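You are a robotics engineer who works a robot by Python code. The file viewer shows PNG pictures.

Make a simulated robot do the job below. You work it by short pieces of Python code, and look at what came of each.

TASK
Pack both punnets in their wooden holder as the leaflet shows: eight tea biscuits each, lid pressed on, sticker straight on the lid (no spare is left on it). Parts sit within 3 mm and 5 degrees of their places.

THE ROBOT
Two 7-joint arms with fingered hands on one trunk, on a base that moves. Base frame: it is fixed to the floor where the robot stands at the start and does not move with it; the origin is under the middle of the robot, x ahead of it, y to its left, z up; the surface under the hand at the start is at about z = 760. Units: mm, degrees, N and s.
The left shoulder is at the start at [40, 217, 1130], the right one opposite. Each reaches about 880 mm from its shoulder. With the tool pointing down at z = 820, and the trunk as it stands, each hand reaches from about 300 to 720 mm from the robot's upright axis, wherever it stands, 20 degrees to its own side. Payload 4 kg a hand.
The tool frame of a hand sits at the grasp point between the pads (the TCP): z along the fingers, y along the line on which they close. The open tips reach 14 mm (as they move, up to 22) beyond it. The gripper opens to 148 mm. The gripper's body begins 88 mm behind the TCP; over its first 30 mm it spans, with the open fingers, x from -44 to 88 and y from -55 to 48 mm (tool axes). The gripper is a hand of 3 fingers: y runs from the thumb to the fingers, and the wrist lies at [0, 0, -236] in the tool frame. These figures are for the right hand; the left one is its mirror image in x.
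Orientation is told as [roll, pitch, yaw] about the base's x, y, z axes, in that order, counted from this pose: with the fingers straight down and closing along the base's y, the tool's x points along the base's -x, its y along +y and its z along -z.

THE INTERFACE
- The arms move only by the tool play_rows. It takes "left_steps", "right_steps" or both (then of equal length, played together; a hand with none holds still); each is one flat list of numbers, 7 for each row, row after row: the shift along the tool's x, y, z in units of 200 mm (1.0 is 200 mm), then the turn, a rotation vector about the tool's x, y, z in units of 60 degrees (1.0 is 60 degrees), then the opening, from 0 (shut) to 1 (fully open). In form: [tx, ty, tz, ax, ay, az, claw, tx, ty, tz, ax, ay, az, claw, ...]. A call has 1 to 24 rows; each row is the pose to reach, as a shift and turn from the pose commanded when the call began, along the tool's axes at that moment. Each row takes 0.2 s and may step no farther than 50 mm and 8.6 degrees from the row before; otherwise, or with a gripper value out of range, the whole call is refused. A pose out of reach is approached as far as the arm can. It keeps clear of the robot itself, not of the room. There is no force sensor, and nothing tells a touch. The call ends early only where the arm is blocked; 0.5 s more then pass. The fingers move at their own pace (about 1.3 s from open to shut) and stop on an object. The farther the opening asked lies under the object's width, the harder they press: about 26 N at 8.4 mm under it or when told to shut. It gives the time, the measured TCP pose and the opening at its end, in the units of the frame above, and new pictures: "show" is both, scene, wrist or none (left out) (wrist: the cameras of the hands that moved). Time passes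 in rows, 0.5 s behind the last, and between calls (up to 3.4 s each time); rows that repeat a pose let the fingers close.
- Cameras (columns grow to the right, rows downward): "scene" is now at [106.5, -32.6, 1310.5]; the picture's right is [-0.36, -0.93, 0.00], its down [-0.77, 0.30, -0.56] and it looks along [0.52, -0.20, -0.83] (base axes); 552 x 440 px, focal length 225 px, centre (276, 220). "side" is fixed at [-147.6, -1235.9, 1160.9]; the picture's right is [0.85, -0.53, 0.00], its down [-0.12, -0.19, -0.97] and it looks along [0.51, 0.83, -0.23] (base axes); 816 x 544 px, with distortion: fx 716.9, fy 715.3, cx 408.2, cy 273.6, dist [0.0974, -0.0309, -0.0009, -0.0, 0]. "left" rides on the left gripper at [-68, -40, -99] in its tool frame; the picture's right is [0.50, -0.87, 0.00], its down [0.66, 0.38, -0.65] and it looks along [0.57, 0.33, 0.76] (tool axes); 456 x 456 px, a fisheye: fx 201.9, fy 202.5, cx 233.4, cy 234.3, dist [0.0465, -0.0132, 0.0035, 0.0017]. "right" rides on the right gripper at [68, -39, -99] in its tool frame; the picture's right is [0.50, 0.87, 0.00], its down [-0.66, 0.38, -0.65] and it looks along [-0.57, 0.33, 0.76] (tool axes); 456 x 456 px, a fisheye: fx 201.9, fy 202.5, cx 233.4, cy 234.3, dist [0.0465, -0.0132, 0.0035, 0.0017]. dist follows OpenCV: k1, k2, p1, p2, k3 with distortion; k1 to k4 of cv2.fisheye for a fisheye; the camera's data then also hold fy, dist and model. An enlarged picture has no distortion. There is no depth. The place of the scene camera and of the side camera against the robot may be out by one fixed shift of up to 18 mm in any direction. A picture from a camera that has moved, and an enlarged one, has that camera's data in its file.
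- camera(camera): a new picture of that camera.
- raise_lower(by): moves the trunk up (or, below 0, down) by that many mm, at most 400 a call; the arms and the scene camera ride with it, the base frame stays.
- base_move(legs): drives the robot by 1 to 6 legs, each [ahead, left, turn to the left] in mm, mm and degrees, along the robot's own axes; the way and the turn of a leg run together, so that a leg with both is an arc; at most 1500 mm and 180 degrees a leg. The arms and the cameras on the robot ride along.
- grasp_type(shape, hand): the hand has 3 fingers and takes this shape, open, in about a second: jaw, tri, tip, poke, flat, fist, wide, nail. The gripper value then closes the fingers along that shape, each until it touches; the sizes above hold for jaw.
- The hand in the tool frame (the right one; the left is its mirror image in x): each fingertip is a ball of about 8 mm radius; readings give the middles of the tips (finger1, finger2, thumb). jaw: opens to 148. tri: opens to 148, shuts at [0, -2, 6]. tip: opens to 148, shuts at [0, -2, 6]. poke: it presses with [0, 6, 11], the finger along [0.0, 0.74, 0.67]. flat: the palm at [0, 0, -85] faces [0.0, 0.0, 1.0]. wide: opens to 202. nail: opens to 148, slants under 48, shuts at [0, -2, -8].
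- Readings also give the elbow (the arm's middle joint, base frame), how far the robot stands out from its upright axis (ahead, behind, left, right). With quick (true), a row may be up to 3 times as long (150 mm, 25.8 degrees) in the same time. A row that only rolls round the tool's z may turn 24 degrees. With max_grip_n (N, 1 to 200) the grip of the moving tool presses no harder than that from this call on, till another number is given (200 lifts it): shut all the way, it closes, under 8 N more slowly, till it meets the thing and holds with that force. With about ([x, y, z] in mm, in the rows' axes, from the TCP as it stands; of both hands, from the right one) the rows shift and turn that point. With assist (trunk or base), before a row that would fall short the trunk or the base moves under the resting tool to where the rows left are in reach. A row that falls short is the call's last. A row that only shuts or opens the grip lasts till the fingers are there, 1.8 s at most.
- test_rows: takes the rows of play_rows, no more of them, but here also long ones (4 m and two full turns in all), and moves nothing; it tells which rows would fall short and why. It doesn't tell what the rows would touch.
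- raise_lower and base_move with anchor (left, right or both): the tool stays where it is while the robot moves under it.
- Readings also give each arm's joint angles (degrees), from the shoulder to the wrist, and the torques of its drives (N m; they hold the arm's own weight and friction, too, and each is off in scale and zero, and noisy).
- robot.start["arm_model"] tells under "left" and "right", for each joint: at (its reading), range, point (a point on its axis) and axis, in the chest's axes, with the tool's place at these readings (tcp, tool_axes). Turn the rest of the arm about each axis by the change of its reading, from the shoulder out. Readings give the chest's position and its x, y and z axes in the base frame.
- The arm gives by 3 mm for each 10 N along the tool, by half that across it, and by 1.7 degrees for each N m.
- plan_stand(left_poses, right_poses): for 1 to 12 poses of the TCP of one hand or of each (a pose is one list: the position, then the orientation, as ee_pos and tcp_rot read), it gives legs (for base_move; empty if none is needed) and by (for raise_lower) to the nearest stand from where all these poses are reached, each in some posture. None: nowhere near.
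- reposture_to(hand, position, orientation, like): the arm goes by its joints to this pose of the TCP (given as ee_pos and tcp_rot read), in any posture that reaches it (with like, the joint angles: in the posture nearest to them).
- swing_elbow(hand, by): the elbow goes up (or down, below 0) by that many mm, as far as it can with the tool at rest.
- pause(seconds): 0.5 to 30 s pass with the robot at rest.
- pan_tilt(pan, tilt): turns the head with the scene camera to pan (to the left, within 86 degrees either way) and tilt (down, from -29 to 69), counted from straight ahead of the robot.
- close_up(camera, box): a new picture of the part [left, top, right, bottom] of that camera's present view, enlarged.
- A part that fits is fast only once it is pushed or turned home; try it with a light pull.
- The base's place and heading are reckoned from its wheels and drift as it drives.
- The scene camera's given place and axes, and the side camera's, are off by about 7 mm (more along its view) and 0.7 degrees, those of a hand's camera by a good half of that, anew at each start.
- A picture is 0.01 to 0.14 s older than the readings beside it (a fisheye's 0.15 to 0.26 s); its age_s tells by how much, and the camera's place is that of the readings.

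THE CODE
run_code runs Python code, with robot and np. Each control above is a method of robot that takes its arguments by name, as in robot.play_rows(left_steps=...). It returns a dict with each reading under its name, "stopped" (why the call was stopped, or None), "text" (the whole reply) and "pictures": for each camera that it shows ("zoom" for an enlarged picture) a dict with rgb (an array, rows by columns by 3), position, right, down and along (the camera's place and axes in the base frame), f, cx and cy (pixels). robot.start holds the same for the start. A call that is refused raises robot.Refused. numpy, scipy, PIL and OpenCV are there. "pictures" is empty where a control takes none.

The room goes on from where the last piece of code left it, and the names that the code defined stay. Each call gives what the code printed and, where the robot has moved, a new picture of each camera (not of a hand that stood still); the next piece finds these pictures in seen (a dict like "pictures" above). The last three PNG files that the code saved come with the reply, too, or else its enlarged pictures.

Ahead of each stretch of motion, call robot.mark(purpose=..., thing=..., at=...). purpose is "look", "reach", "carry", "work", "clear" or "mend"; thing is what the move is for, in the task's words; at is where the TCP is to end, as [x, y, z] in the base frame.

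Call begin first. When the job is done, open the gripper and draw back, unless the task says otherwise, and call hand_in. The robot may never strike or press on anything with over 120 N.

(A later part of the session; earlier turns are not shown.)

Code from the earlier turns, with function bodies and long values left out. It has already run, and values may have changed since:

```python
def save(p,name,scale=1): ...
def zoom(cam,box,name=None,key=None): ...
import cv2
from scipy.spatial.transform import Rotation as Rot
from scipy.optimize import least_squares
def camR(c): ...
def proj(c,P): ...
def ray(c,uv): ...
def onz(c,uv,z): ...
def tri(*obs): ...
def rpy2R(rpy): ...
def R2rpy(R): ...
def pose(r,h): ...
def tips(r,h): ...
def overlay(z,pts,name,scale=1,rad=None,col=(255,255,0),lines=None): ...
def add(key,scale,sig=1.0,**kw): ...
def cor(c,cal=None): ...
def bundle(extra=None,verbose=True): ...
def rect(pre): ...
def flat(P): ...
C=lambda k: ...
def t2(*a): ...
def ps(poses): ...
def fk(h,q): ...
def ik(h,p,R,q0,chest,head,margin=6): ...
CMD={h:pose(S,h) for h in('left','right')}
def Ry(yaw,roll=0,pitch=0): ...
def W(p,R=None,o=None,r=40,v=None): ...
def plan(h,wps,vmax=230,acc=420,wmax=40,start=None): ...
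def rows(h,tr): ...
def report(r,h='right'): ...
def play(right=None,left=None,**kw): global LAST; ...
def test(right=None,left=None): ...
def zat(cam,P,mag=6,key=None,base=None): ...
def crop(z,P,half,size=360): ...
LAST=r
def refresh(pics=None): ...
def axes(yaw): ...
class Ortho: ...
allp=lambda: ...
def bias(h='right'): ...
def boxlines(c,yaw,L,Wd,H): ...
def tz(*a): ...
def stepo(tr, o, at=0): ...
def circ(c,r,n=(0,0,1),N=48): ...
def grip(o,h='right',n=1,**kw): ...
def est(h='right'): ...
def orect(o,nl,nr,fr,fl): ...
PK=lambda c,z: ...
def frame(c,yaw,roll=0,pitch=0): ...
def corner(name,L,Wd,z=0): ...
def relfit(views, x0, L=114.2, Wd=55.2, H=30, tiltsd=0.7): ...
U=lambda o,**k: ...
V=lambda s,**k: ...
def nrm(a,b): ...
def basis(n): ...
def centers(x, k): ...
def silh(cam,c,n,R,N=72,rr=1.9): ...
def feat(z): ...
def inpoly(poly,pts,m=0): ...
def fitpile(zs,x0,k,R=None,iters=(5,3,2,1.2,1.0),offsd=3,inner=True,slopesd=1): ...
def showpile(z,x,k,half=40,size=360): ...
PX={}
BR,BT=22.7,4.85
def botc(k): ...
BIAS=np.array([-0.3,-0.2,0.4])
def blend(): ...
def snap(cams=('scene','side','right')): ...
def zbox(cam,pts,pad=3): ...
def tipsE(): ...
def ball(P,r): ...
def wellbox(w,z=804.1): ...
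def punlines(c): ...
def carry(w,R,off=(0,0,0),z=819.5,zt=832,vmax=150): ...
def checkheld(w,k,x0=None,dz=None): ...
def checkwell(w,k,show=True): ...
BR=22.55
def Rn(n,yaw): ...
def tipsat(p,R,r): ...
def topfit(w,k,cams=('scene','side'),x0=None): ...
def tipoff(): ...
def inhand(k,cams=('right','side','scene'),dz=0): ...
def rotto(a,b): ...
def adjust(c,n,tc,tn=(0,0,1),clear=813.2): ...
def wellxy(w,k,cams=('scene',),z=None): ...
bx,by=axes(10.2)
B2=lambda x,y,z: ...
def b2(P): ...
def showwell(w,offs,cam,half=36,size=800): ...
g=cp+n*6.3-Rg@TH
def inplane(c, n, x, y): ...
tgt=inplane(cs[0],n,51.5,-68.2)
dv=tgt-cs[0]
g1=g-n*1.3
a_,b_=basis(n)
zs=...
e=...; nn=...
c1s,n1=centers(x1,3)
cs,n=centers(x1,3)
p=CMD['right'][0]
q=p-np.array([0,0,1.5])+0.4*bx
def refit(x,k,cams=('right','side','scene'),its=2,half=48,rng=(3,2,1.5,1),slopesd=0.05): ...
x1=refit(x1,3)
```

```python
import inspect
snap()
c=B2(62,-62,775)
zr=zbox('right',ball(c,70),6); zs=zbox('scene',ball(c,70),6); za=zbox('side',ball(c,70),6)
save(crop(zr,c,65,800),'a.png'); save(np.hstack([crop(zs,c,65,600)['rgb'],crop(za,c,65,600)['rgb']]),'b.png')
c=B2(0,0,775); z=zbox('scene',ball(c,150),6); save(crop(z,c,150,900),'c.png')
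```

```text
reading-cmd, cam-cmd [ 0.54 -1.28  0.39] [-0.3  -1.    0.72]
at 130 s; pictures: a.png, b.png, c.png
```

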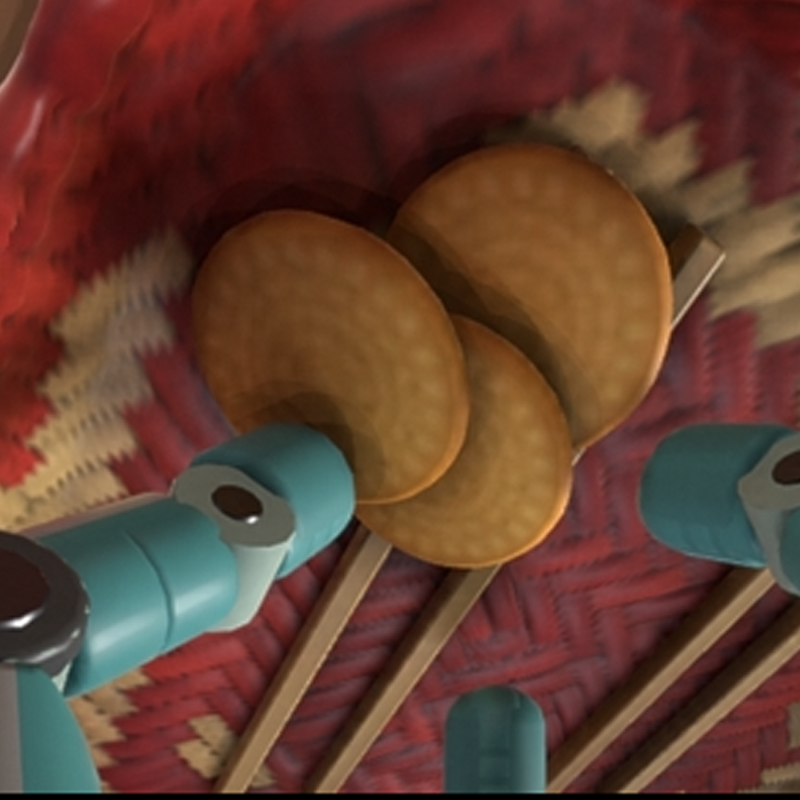

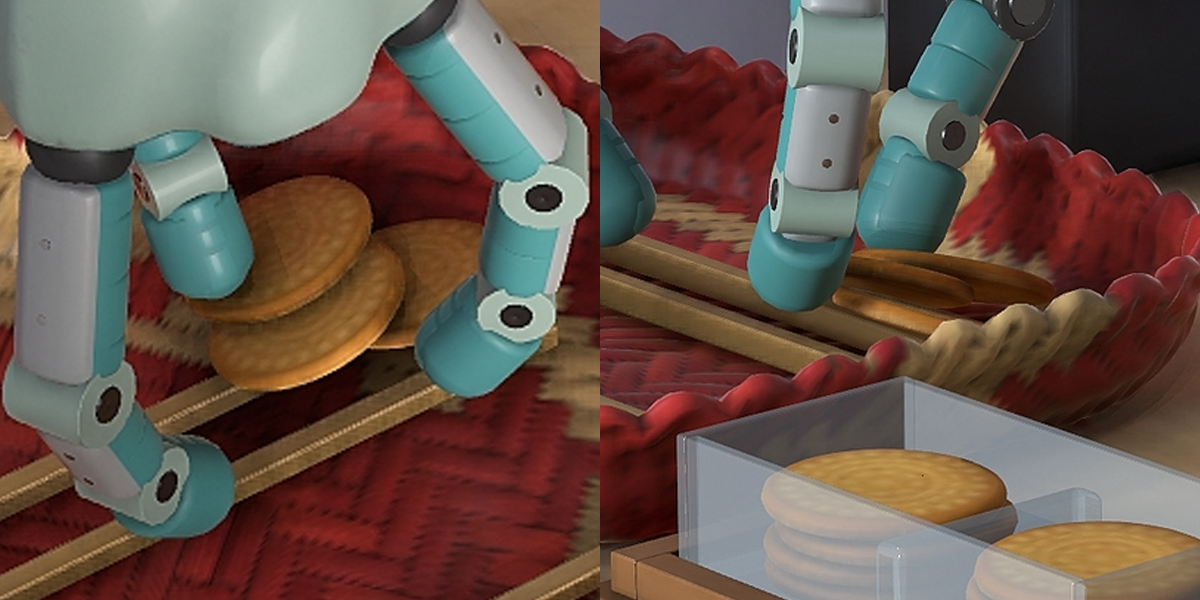

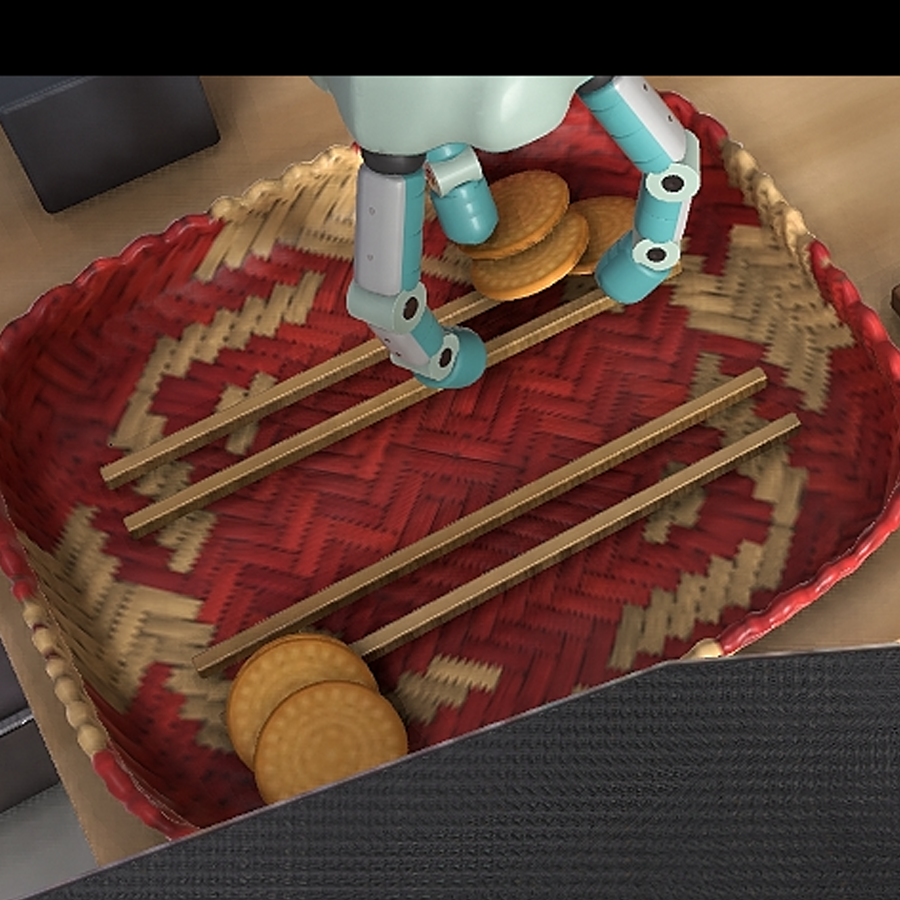

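```python
c=B2(62,-62,775)
dr,ds_,da_=crop(zr,c,65,800),crop(zs,c,65,600),crop(za,c,65,600)
def pdist(poly,p):
    a=poly; b=np.roll(poly,-1,0); d=b-a; t=np.clip(((p-a)*d).sum(1)/np.maximum((d*d).sum(1),1e-9),0,1); q=a+d*t[:,None]; r=np.linalg.norm(q-p,axis=1).min()
    return -r if inpoly(poly,p[None])[0] else r
def fitpts(views,x0):
    def f(x):
        r=[]
        for d,pts in views:
            cam=cor(d); s=silh(cam,x[:3],nrm(x[3],x[4]),BR); ppm=cam['f']/((x[:3]-cam['position'])@cam['along'])
            r+=[pdist(s,np.array(p,float))/ppm for p in pts]
        return np.array(r)
    s=least_squares(f,x0,loss='soft_l1',f_scale=0.4,x_scale=[1,1,1,.05,.05]); return s.x,np.sqrt(np.mean(s.fun**2))
def desc(x):
    n=nrm(x[3],x[4]); return f"{b2(x[:3]).round(1)} normal(basket) {n@bx/n[2]:.3f} {n@by/n[2]:.3f} tilt {np.degrees(np.arccos(n[2])):.1f}"
xt,e=fitpts([(dr,[(197,310),(215,255),(260,218),(300,210),(360,228),(420,280),(458,345),(468,405),(455,455),(415,490),(370,503),(240,425),(205,365)]),(ds_,[(240,190),(280,178),(320,177),(355,190),(372,220),(362,258),(325,292),(280,315),(230,322),(195,310)]),(da_,[(300,252),(370,258),(420,275),(453,295),(440,304)])],[*B2(79,-61,777),.28,.05]); print('top',desc(xt),e)
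xm,e=fitpts([(dr,[(455,317),(505,335),(545,378),(568,430),(570,480),(555,525),(515,558),(470,567),(420,555),(380,528)]),(ds_,[(372,238),(398,255),(404,285),(385,325),(345,360),(300,383),(255,389),(220,373),(210,340)]),(da_,[(310,265),(355,280),(372,295),(350,306),(300,298),(250,280)])],[*B2(57,-58,775),.28,.05]); print('mid',desc(xm),e)
xb,e=fitpts([(dr,[(390,232),(420,190),(470,155),(530,143),(600,165),(650,220),(672,290),(660,360),(625,415),(580,450)]),(ds_,[(375,232),(420,220),(460,220),(375,348),(412,345)]),(da_,[(233,295),(260,292),(240,310),(300,332)])],[*B2(52,-84,774),.1,.0]); print('bot',desc(xb),e)
def showmany(z,xs,c,half,size):
    d=crop(z,c,half,size); im=d['rgb'].copy(); cam=cor(d); ss=[silh(cam,x[:3],nrm(x[3],x[4]),BR) for x in xs]
    for i,s in enumerate(ss):
        ok=np.ones(len(s),bool)
        for j in range(i): ok&=~inpoly(ss[j],s)
        for u,v in s[ok]: cv2.circle(im,(int(round((u-.5)*16)),int(round((v-.5)*16))),14,[(0,255,255),(0,255,0),(255,255,255),(255,0,255)][i],-1,cv2.LINE_AA,4)
    return im
save(np.hstack([showmany(z,[xt,xm,xb],c,55,560) for z in(zr,zs,za)]),'a.png')
print(b2(tipsE()))
```

```text
top [ 74.4 -62.7 778.1] normal(basket) 0.425 0.202 tilt 25.2 0.8709579024195724
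mid [ 54.7 -59.8 781.4] normal(basket) 0.417 0.188 tilt 24.6 0.8233311957144488
bot [ 52.3 -83.  776.7] normal(basket) 0.413 0.023 tilt 22.5 0.4616474729203701
[[ 20.73 -77.16 793.54]
 [ 21.35 -17.56 794.41]
 [ 73.77 -47.74 786.18]]
at 130 s; pictures: a.png
```

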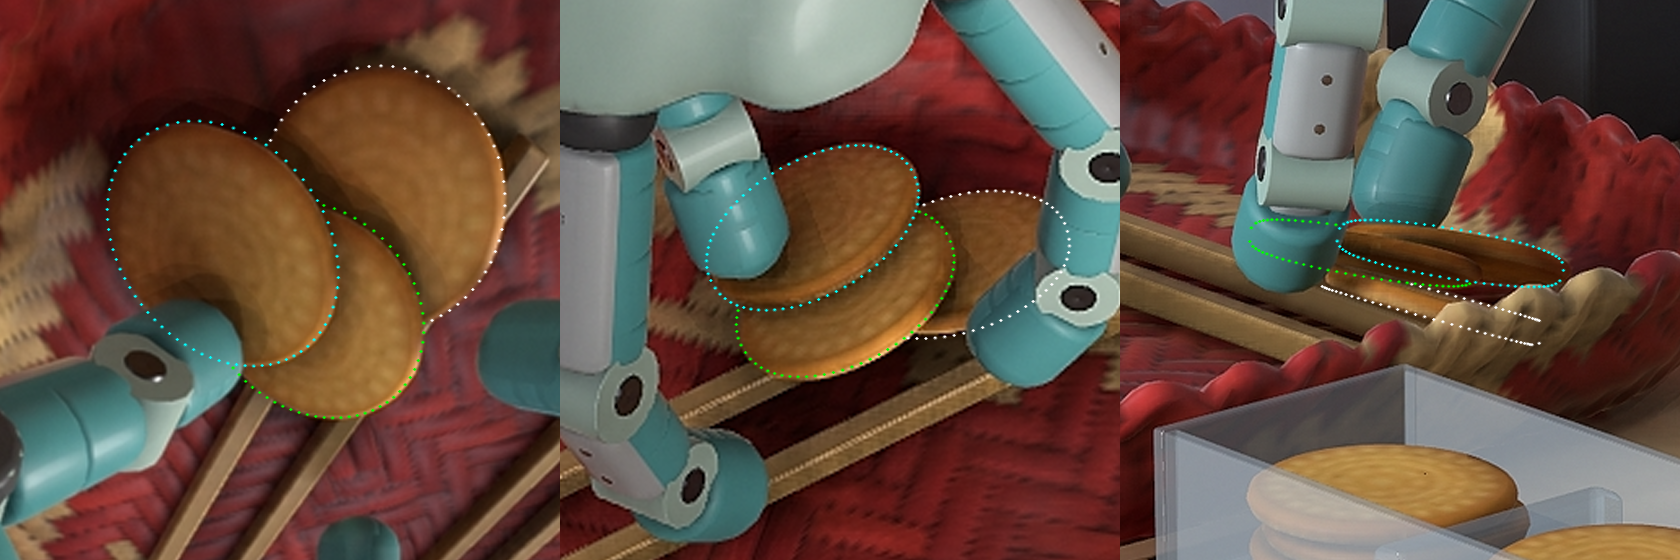

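```python
c=B2(62,-65,777)
zs=zbox('scene',ball(c,45),3); za=zbox('side',ball(c,50),3); zr=zbox('right',ball(c,55),3)
def enh(im): 
    im=im.astype(float); return np.clip(255*(im/255)**0.7*1.1,0,255).astype(np.uint8)
da_=crop(za,c,48,1100); ds_=crop(zs,c,48,1000); dr=crop(zr,c,52,1000)
save(enh(da_['rgb']),'a.png'); save(enh(ds_['rgb']),'b.png'); save(enh(dr['rgb']),'c.png')
```

```text
at 130 s; pictures: a.png, b.png, c.png
```

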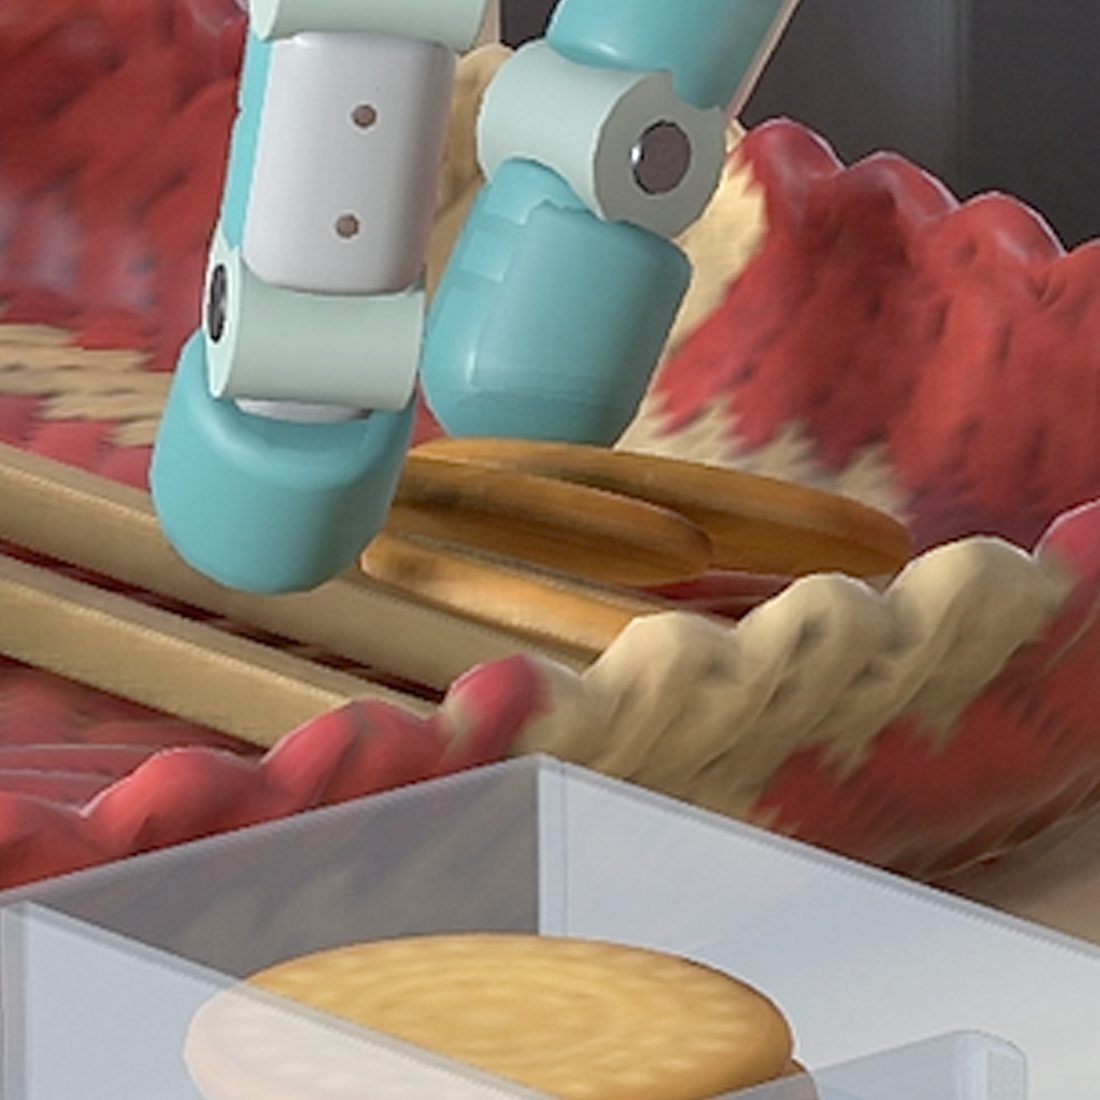

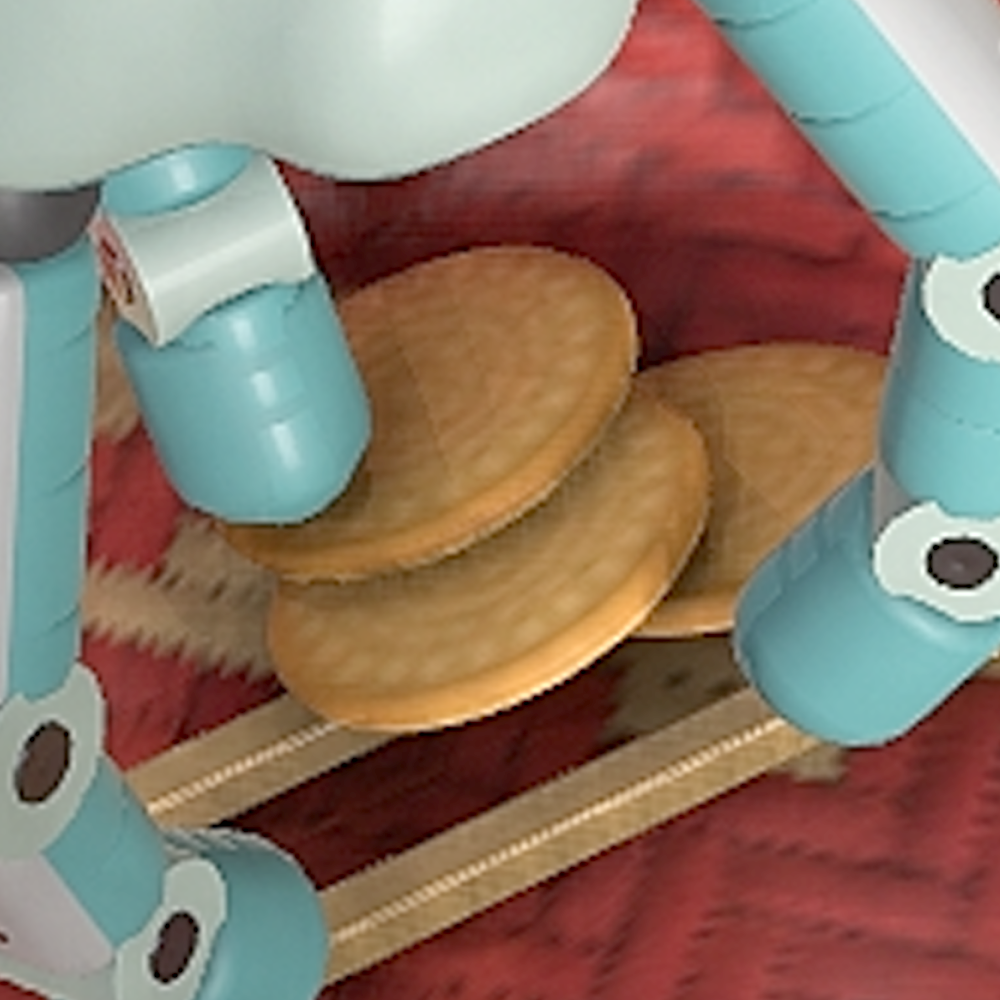

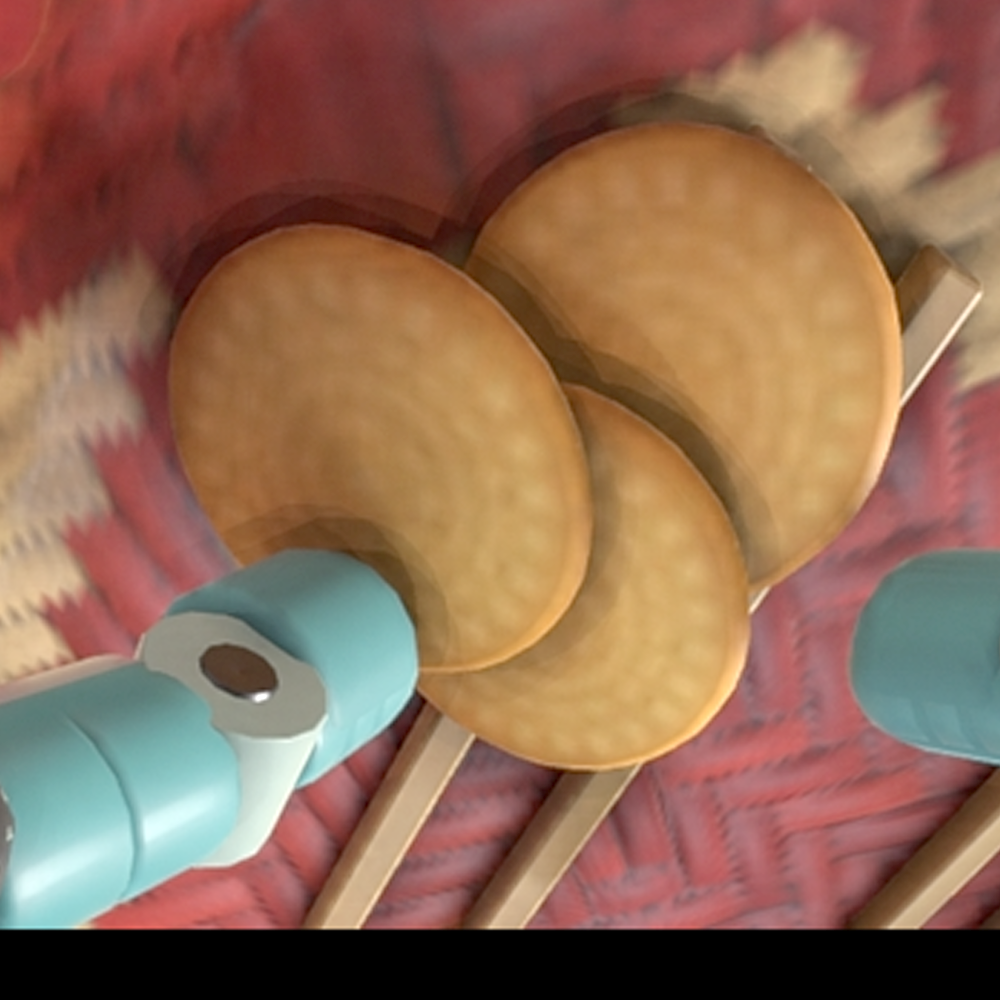

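```python
xt,e=fitpts([(dr,[(170,385),(190,300),(245,245),(320,223),(420,248),(510,315),(570,400),(593,500),(580,590),(520,652),(450,672),(235,560),(185,465)]),(ds_,[(350,297),(420,262),(510,245),(590,268),(634,330),(630,390),(570,473),(480,540),(380,575),(300,581),(240,556)]),(da_,[(420,445),(490,437),(620,448),(780,477),(880,510),(912,548),(890,574),(780,572)])],xt); print('top',desc(xt),e)
xm,e=fitpts([(dr,[(565,381),(640,410),(710,485),(745,570),(748,650),(710,725),(640,764),(560,768),(480,742),(425,700)]),(ds_,[(660,398),(698,432),(709,490),(680,570),(610,650),(510,710),(410,731),(320,717),(272,660),(270,615)]),(da_,[(420,460),(520,472),(620,493),(690,520),(712,553),(690,580),(620,585)])],xm); print('mid',desc(xm),e)
xb,e=fitpts([(dr,[(470,255),(520,190),(590,140),(670,122),(770,145),(850,210),(895,295),(900,410),(862,505),(800,568),(755,593)]),(ds_,[(640,372),(700,352),(790,343),(880,353),(640,637),(730,632)]),(da_,[(362,560),(375,537),(380,582),(480,620),(590,655)])],xb); print('bot',desc(xb),e)
save(np.hstack([showmany(z,[xt,xm,xb],c,48,600) for z in(zr,zs,za)]),'a.png')
```

```text
top [ 74.5 -62.9 778.2] normal(basket) 0.418 0.202 tilt 24.9 0.46074020917403885
mid [ 54.2 -59.6 781. ] normal(basket) 0.420 0.195 tilt 24.8 0.4506361922062584
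bot [ 52.3 -83.2 777. ] normal(basket) 0.418 0.027 tilt 22.7 0.3346791446640177
at 130 s; pictures: a.png
```

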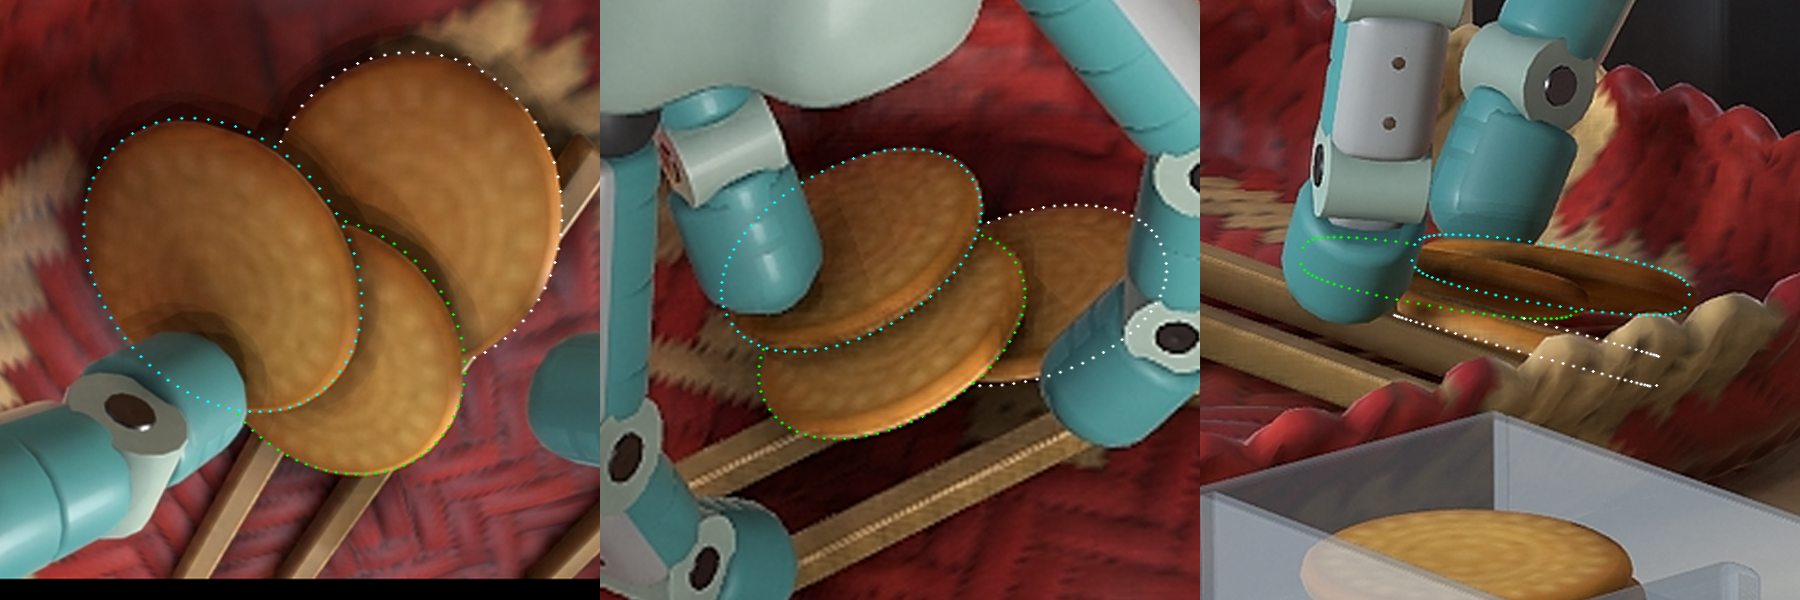

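```python
def handfrom(th,f2,z1):
    # th: thumb centre, f2: finger2 centre (base frame); z1: height wanted for finger1
    d=f2-th; L=np.linalg.norm(d); r=L/np.sqrt(3); e=d/L
    a=np.cross([0,0,1.],e); a/=np.linalg.norm(a); b=np.cross(e,a)
    m=(th+f2)/2; s=np.clip((z1-m[2])/(1.5*r*b[2]),-1,1); f1=m+1.5*r*(np.sqrt(1-s*s)*a+s*b)
    c=(th+f2+f1)/3; X=(f1-f2)/L; Y=(c-th)/r; Z=np.cross(X,Y); R=np.stack([X,Y,Z],1)
    return c-6*Z,R,r
T_,M_=xt[:3],xm[:3]; n_=nrm(xt[3],xt[4]); u_=M_-T_; u_-=n_*(u_@n_); print(np.linalg.norm(u_)); u_/=np.linalg.norm(u_)
P1=T_+9*u_+(2.43+4.8)*n_; F1=M_+31*u_-2.5*n_
p1,R1,r1=handfrom(P1,F1,797); print(b2(p1),r1,Rot.from_matrix(R1@np.diag([-1,1,-1])).as_euler('xyz',degrees=True)); print(b2(tipsat(p1,R1,r1)))
print(LAST['right_fingertips'])
hov=p1+np.array([0,0,7.])
p0=CMD['right'][0]
tr=stepo(plan('right',[W(p0+[0,0,13],r=6,v=50),W(hov+[0,0,6]-BIAS,R1,r=6),W(hov-BIAS,v=30)],vmax=90,acc=250),2*(r1-8),at=2)
test(tr)
for p,R,o in tr: print(b2(tipsat(p+BIAS,R,o/2+8)).round(0).tolist(),round(o))
```

```text
20.233181963821526
[ 45.65 -67.93 797.25] 25.7374804159588 [  8.06   9.89 123.41]
[[ 42.1  -94.12 797.  ]
 [ 24.8  -53.76 789.34]
 [ 68.95 -59.73 787.84]]
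[[30.0, 18.0, 6.5], [-29.6, 17.6, 5.5], [0.5, -35.5, 6.3]]
6 rows: every row is in reach
right fingertips at the last pose, as now bent (base frame): [[478.0, -162.0, 806.0], [446.0, -113.0, 795.0], [506.0, -110.0, 793.0]]
[[22.0, -77.0, 797.0], [20.0, -17.0, 796.0], [73.0, -46.0, 790.0]] 54
[[26.0, -80.0, 806.0], [18.0, -20.0, 803.0], [73.0, -44.0, 798.0]] 54
[[35.0, -81.0, 808.0], [23.0, -38.0, 804.0], [66.0, -50.0, 801.0]] 35
[[40.0, -90.0, 809.0], [24.0, -49.0, 803.0], [68.0, -57.0, 801.0]] 35
[[42.0, -94.0, 808.0], [25.0, -54.0, 800.0], [69.0, -60.0, 799.0]] 35
[[42.0, -94.0, 804.0], [25.0, -54.0, 796.0], [69.0, -60.0, 795.0]] 35
at 130 s; pictures: scene, side
```

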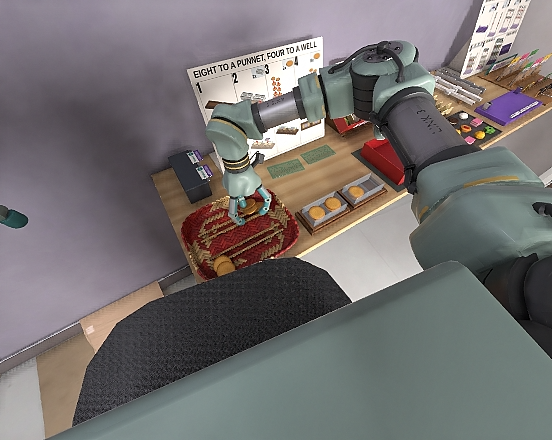

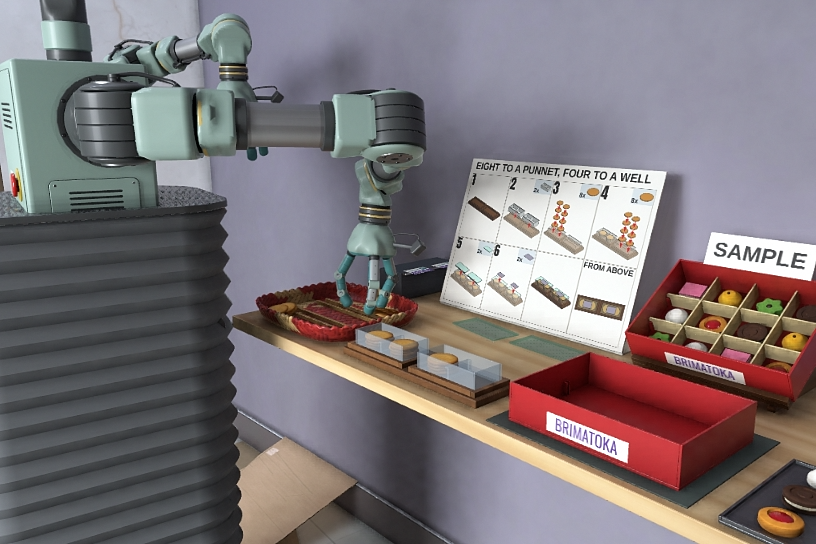

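```python
robot.mark(purpose='reach',thing='tea biscuit',at=[float(v) for v in hov])
r=play(tr,max_grip_n=10); snap()
print(b2(tipsE()),LAST['right_fingertips'])
c=B2(58,-65,782)
zs=zbox('scene',ball(c,50),3); za=zbox('side',ball(c,50),3); zr=zbox('right',ball(c,55),3)
ims=[]
for z in(zr,zs,za):
    im=enh(showmany(z,[xt,xm,xb],c,48,620)); d=crop(z,c,48,620)
    for t in tipsE():
        uv=proj(cor(d),t)[0]; rr=8*d['f']/((t-cor(d)['position'])@cor(d)['along']); cv2.circle(im,(int(uv[0]),int(uv[1])),int(rr),(255,255,0),1,cv2.LINE_AA)
    ims.append(im)
save(np.hstack(ims),'a.png')
```

```text
t 132.0 stopped None | right [ 475.9 -127.6  802.5] rpy [8.2, 9.9, 123.4] w 36.7 | err [-1.36 -1.02 -1.35] [-0.08  0.11 -0.04]
   tips [[22.3, 13.7, 5.9], [-21.9, 13.3, 6.7], [0.0, -25.8, 5.7]] q [97.0, 19.3, -118.4, 98.7, -115.5, 90.6, 18.1] tq [17.81, -0.87, 5.24, -0.36, -0.2, 0.03, -0.03] chest [4.5, 1.5, 1129.9]
reading-cmd, cam-cmd [-1.36 -1.02 -1.35] [-1.75 -1.17  0.77]
[[ 40.43 -94.85 803.81]
 [ 23.57 -54.87 795.36]
 [ 68.08 -60.09 794.6 ]] [[22.3, 13.7, 5.9], [-21.9, 13.3, 6.7], [0.0, -25.8, 5.7]]
at 132 s; pictures: scene, right, side, a.png
```

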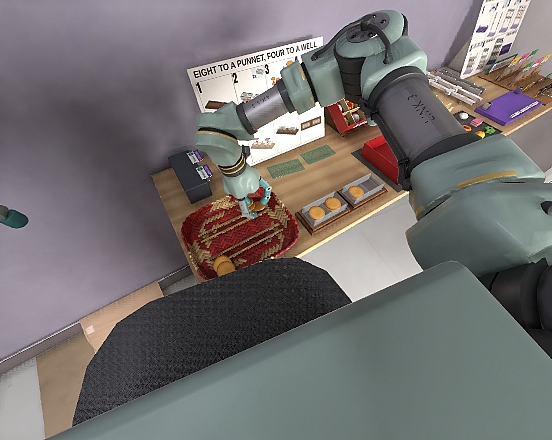

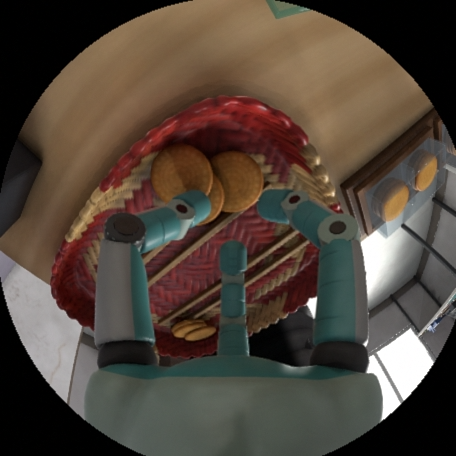

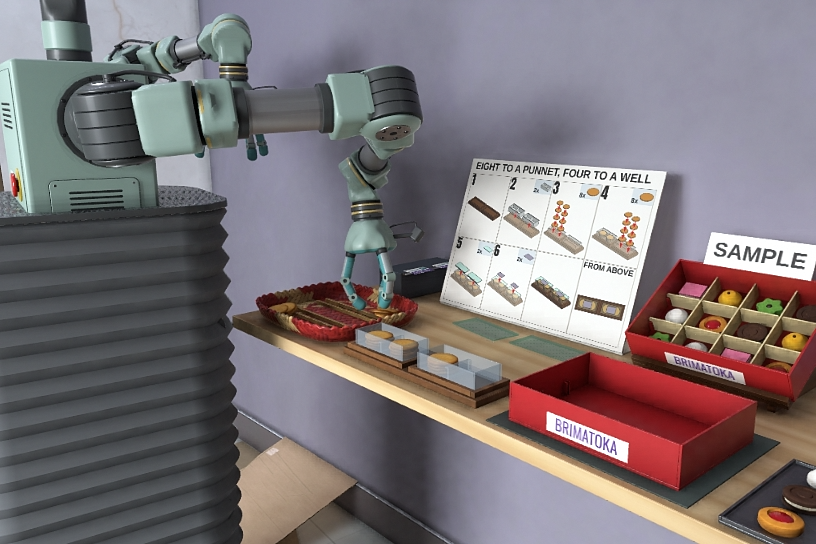

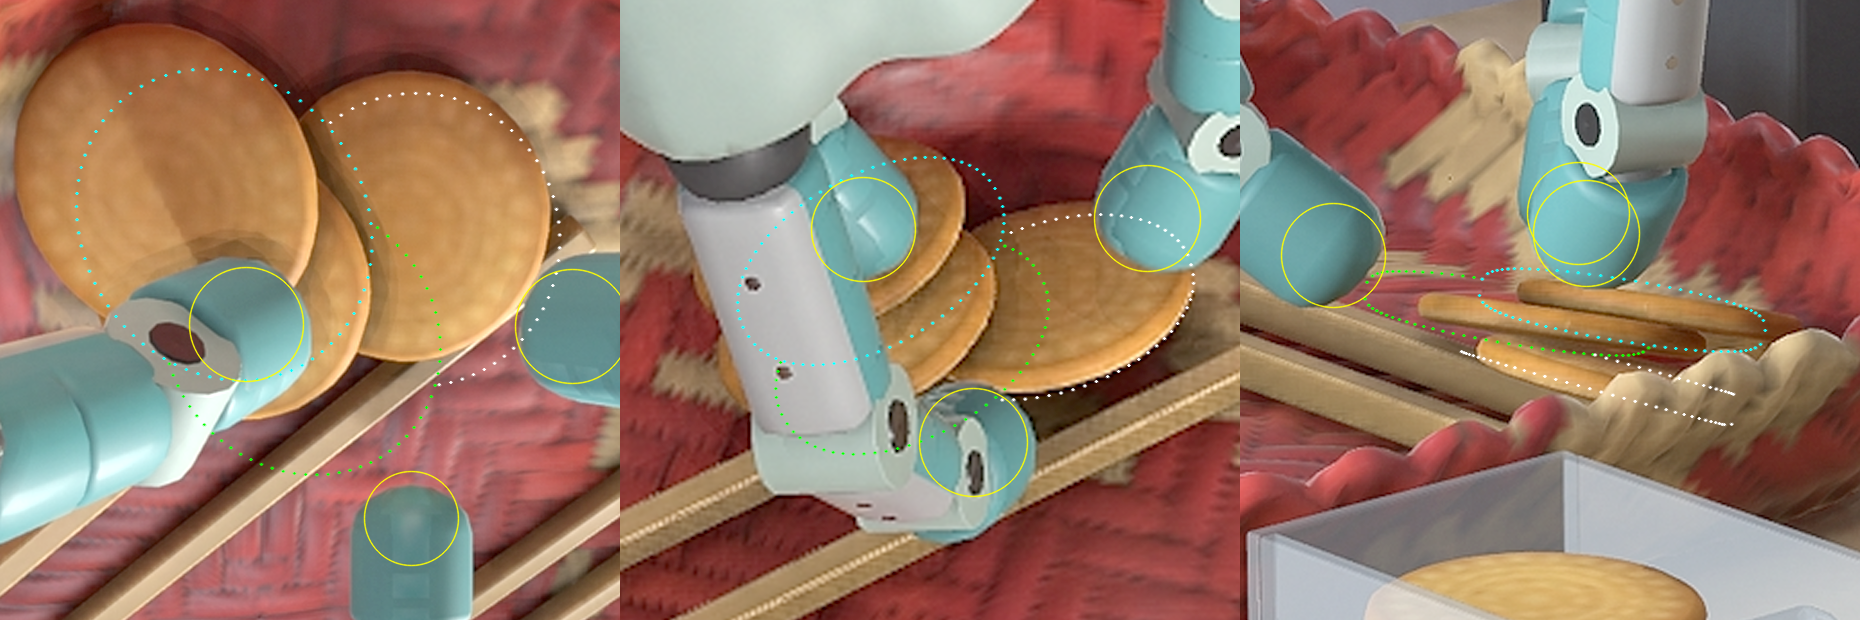

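```python
c=B2(66,-62,777)
zs=zbox('scene',ball(c,48),3); za=zbox('side',ball(c,50),3); zr=zbox('right',ball(c,55),3)
da_=crop(za,c,48,1100); ds_=crop(zs,c,48,1000); dr=crop(zr,c,52,1000)
save(enh(da_['rgb']),'a.png'); save(enh(ds_['rgb']),'b.png'); save(enh(dr['rgb']),'c.png')
```

```text
at 132 s; pictures: a.png, b.png, c.png
```

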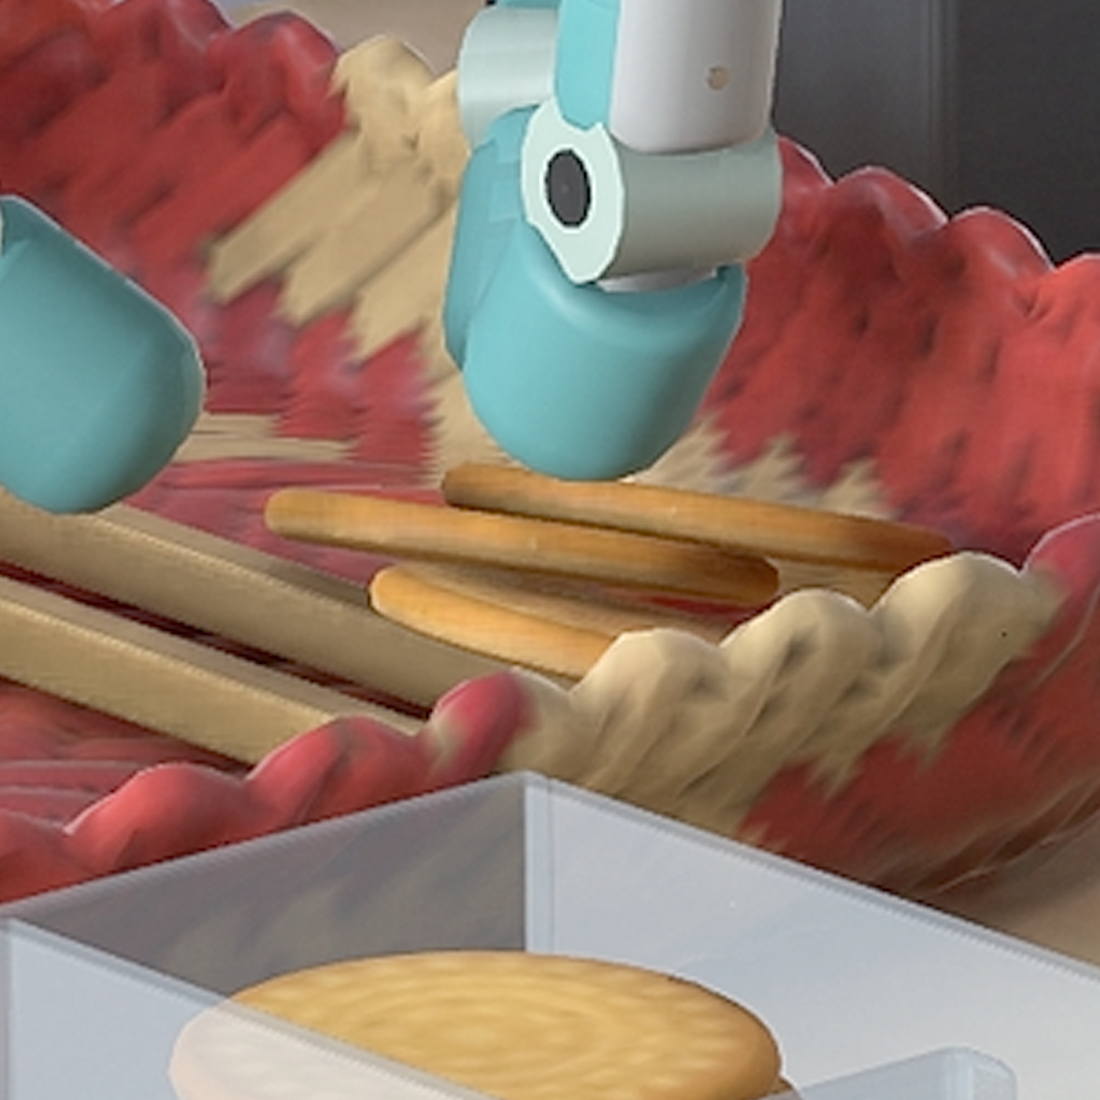

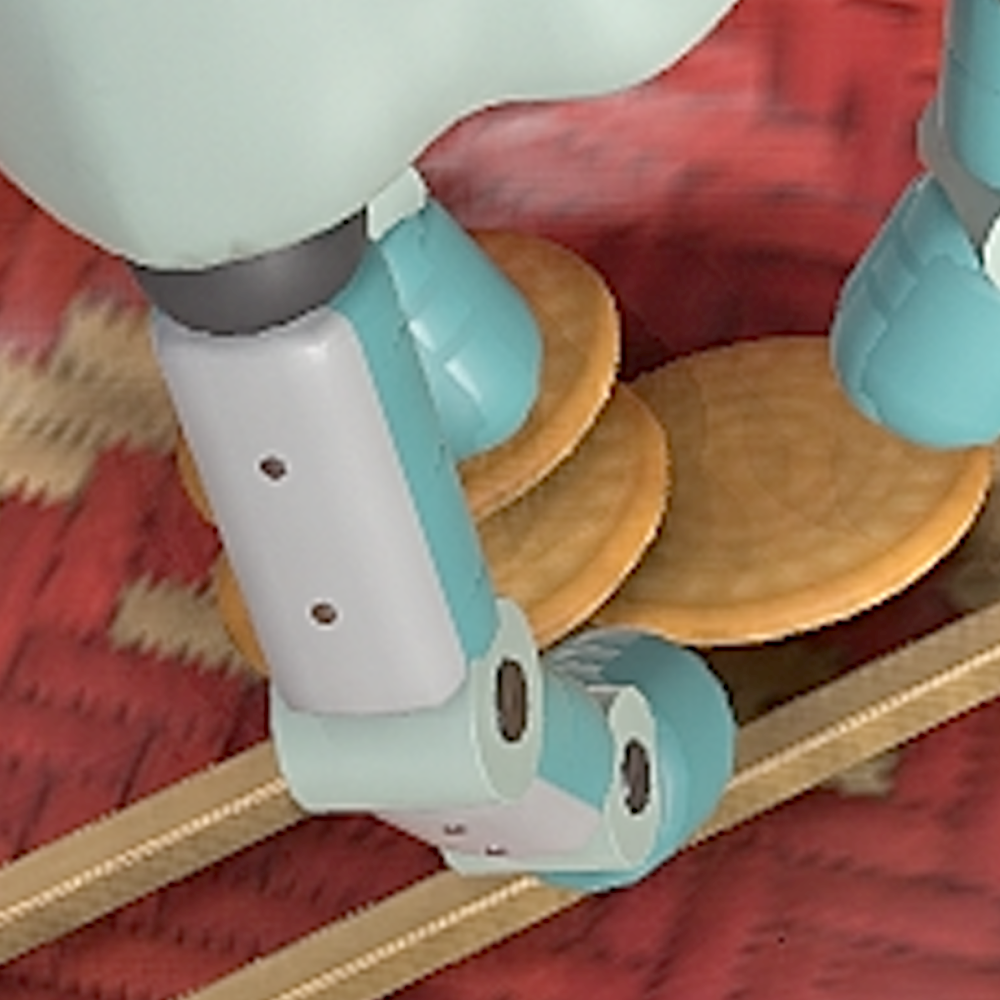

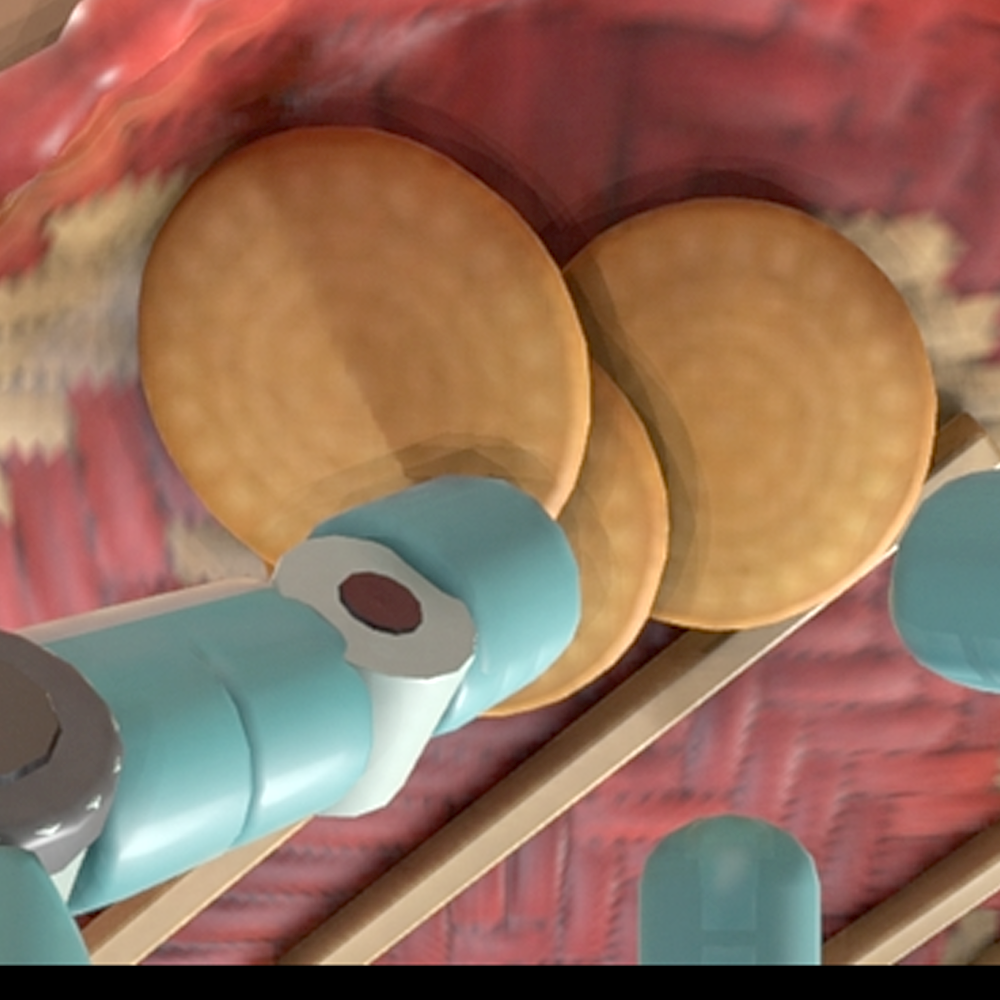

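```python
xt,e=fitpts([(dr,[(138,330),(155,232),(220,158),(330,126),(440,152),(530,232),(583,340),(588,440),(562,512),(272,570),(205,512),(155,425)]),(ds_,[(490,229),(560,246),(608,290),(620,345),(590,415),(530,485),(485,515),(177,450),(190,495),(212,522)]),(da_,[(441,487),(455,466),(500,464),(455,505),(660,487),(800,507),(930,530),(950,545),(900,570),(790,560)])],[*B2(81,-58,775),.3,.14]); print('top',desc(xt),e)
xm,e=fitpts([(dr,[(595,362),(640,420),(666,500),(660,580),(625,655),(560,702),(490,716)]),(ds_,[(625,385),(658,420),(668,470),(645,540),(595,610),(545,648),(213,590),(222,550),(228,640),(262,676)]),(da_,[(265,512),(280,490),(280,532),(380,495),(440,503),(400,555),(760,560),(778,580),(762,604),(650,592)])],[*B2(63,-55,777),.3,.14]); print('mid',desc(xm),e)
xb,e=fitpts([(dr,[(568,265),(630,220),(730,197),(830,222),(900,295),(936,400),(915,510),(860,580),(760,628),(700,630),(655,620)]),(ds_,[(630,381),(700,349),(790,336),(830,337),(992,470),(950,545),(860,610),(750,645),(680,640)]),(da_,[(369,595),(385,568),(385,617),(480,651),(570,678)])],xb); print('bot',desc(xb),e)
save(np.hstack([showmany(z,[xt,xm,xb],c,48,600) for z in(zr,zs,za)]),'a.png')
```

```text
top [ 83.6 -60.4 775.6] normal(basket) 0.337 0.148 tilt 20.2 0.45881117221260326
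mid [ 67.3 -56.4 775.7] normal(basket) 0.333 0.140 tilt 19.9 0.46462809444333913
bot [ 55.5 -84.4 775.5] normal(basket) 0.334 -0.001 tilt 18.5 0.2987357162258829
at 132 s; pictures: a.png
```

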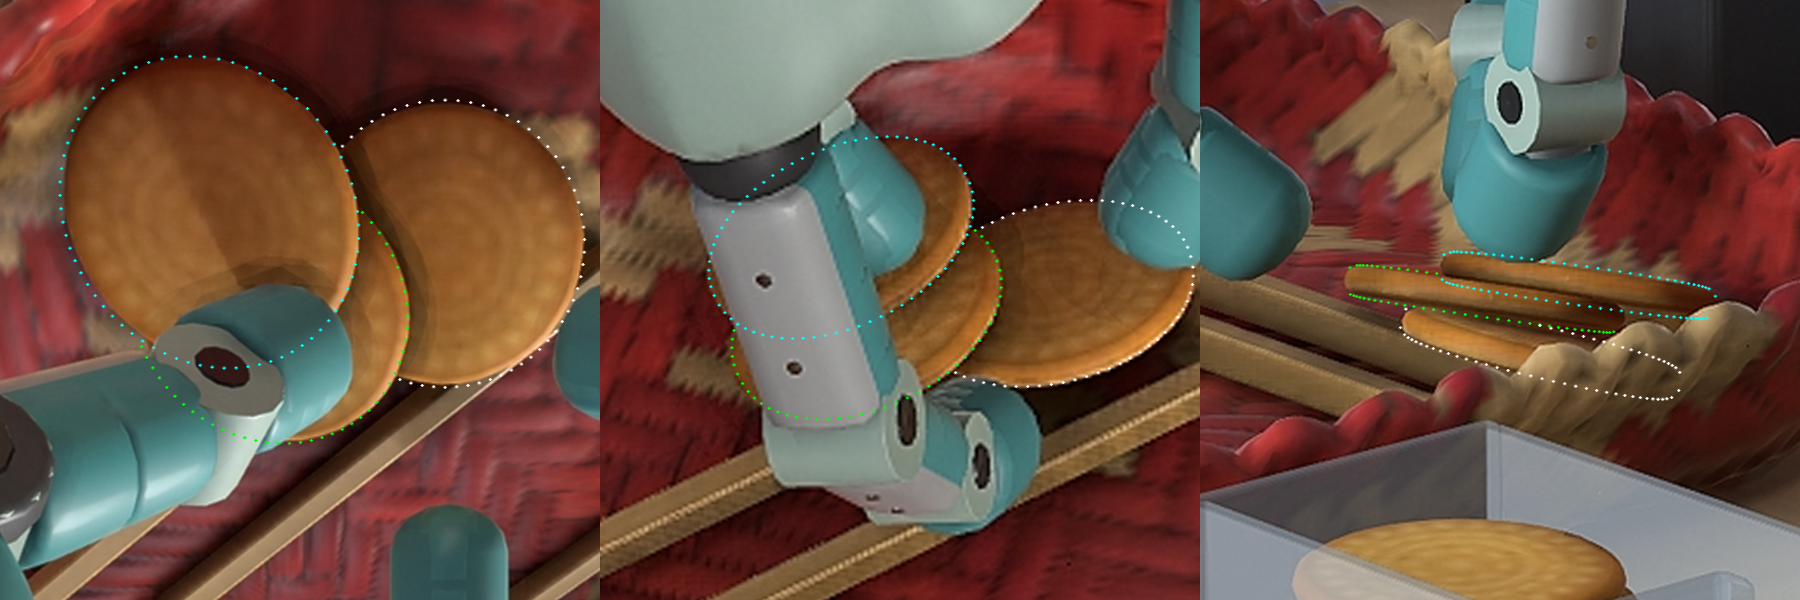

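```python
Rh=CMD['right'][1]; TH=np.array([0,-25.8,5.9])
def thumbto(x,y,z,R=None,th=None,**kw):
    R=Rh if R is None else R; th=TH if th is None else th
    return W(B2(x,y,z)-R@th-BIAS,R,**kw)
wps=[thumbto(77.6,-57.7,792,r=3,v=40),thumbto(77.6,-57.7,785.4,r=1,v=20),thumbto(68,-57,787.2,r=3,v=22),thumbto(64.5,-56.4,788.3,v=22)]
robot.mark(purpose='work',thing='tea biscuit',at=[float(v) for v in wps[-1]['p']])
r=play(plan('right',wps,vmax=60,acc=200)); snap()
print(b2(tipsE()),LAST['right_fingertips'])
c=B2(56,-62,779)
zs=zbox('scene',ball(c,48),3); za=zbox('side',ball(c,50),3); zr=zbox('right',ball(c,55),3)
da_=crop(za,c,48,1100); ds_=crop(zs,c,48,1000); dr=crop(zr,c,52,1000)
save(enh(da_['rgb']),'a.png'); save(enh(ds_['rgb']),'b.png'); save(enh(dr['rgb']),'c.png')
```

```text
t 133.9 stopped None | right [ 472.9 -124.7  799.2] rpy [7.9, 9.9, 123.3] w 35.7 | err [ 0.66 -0.56  1.98] [ 0.08 -0.14 -0.08]
   tips [[22.3, 13.7, 5.9], [-21.9, 13.3, 6.7], [-0.5, -26.6, 5.6]] q [96.3, 19.2, -118.3, 99.4, -116.3, 90.1, 19.7] tq [16.4, 0.11, 4.2, 0.53, 0.2, 0.3, -0.09] chest [4.2, 1.6, 1129.9]
reading-cmd, cam-cmd [ 0.66 -0.56  1.98] [-0.76  0.08  1.  ]
[[ 36.94 -91.18 798.28]
 [ 20.2  -51.13 789.86]
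 [ 65.25 -55.69 789.16]] [[22.3, 13.7, 5.9], [-21.9, 13.3, 6.7], [-0.5, -26.6, 5.6]]
at 136 s; pictures: scene, right, side, a.png, b.png, c.png
```

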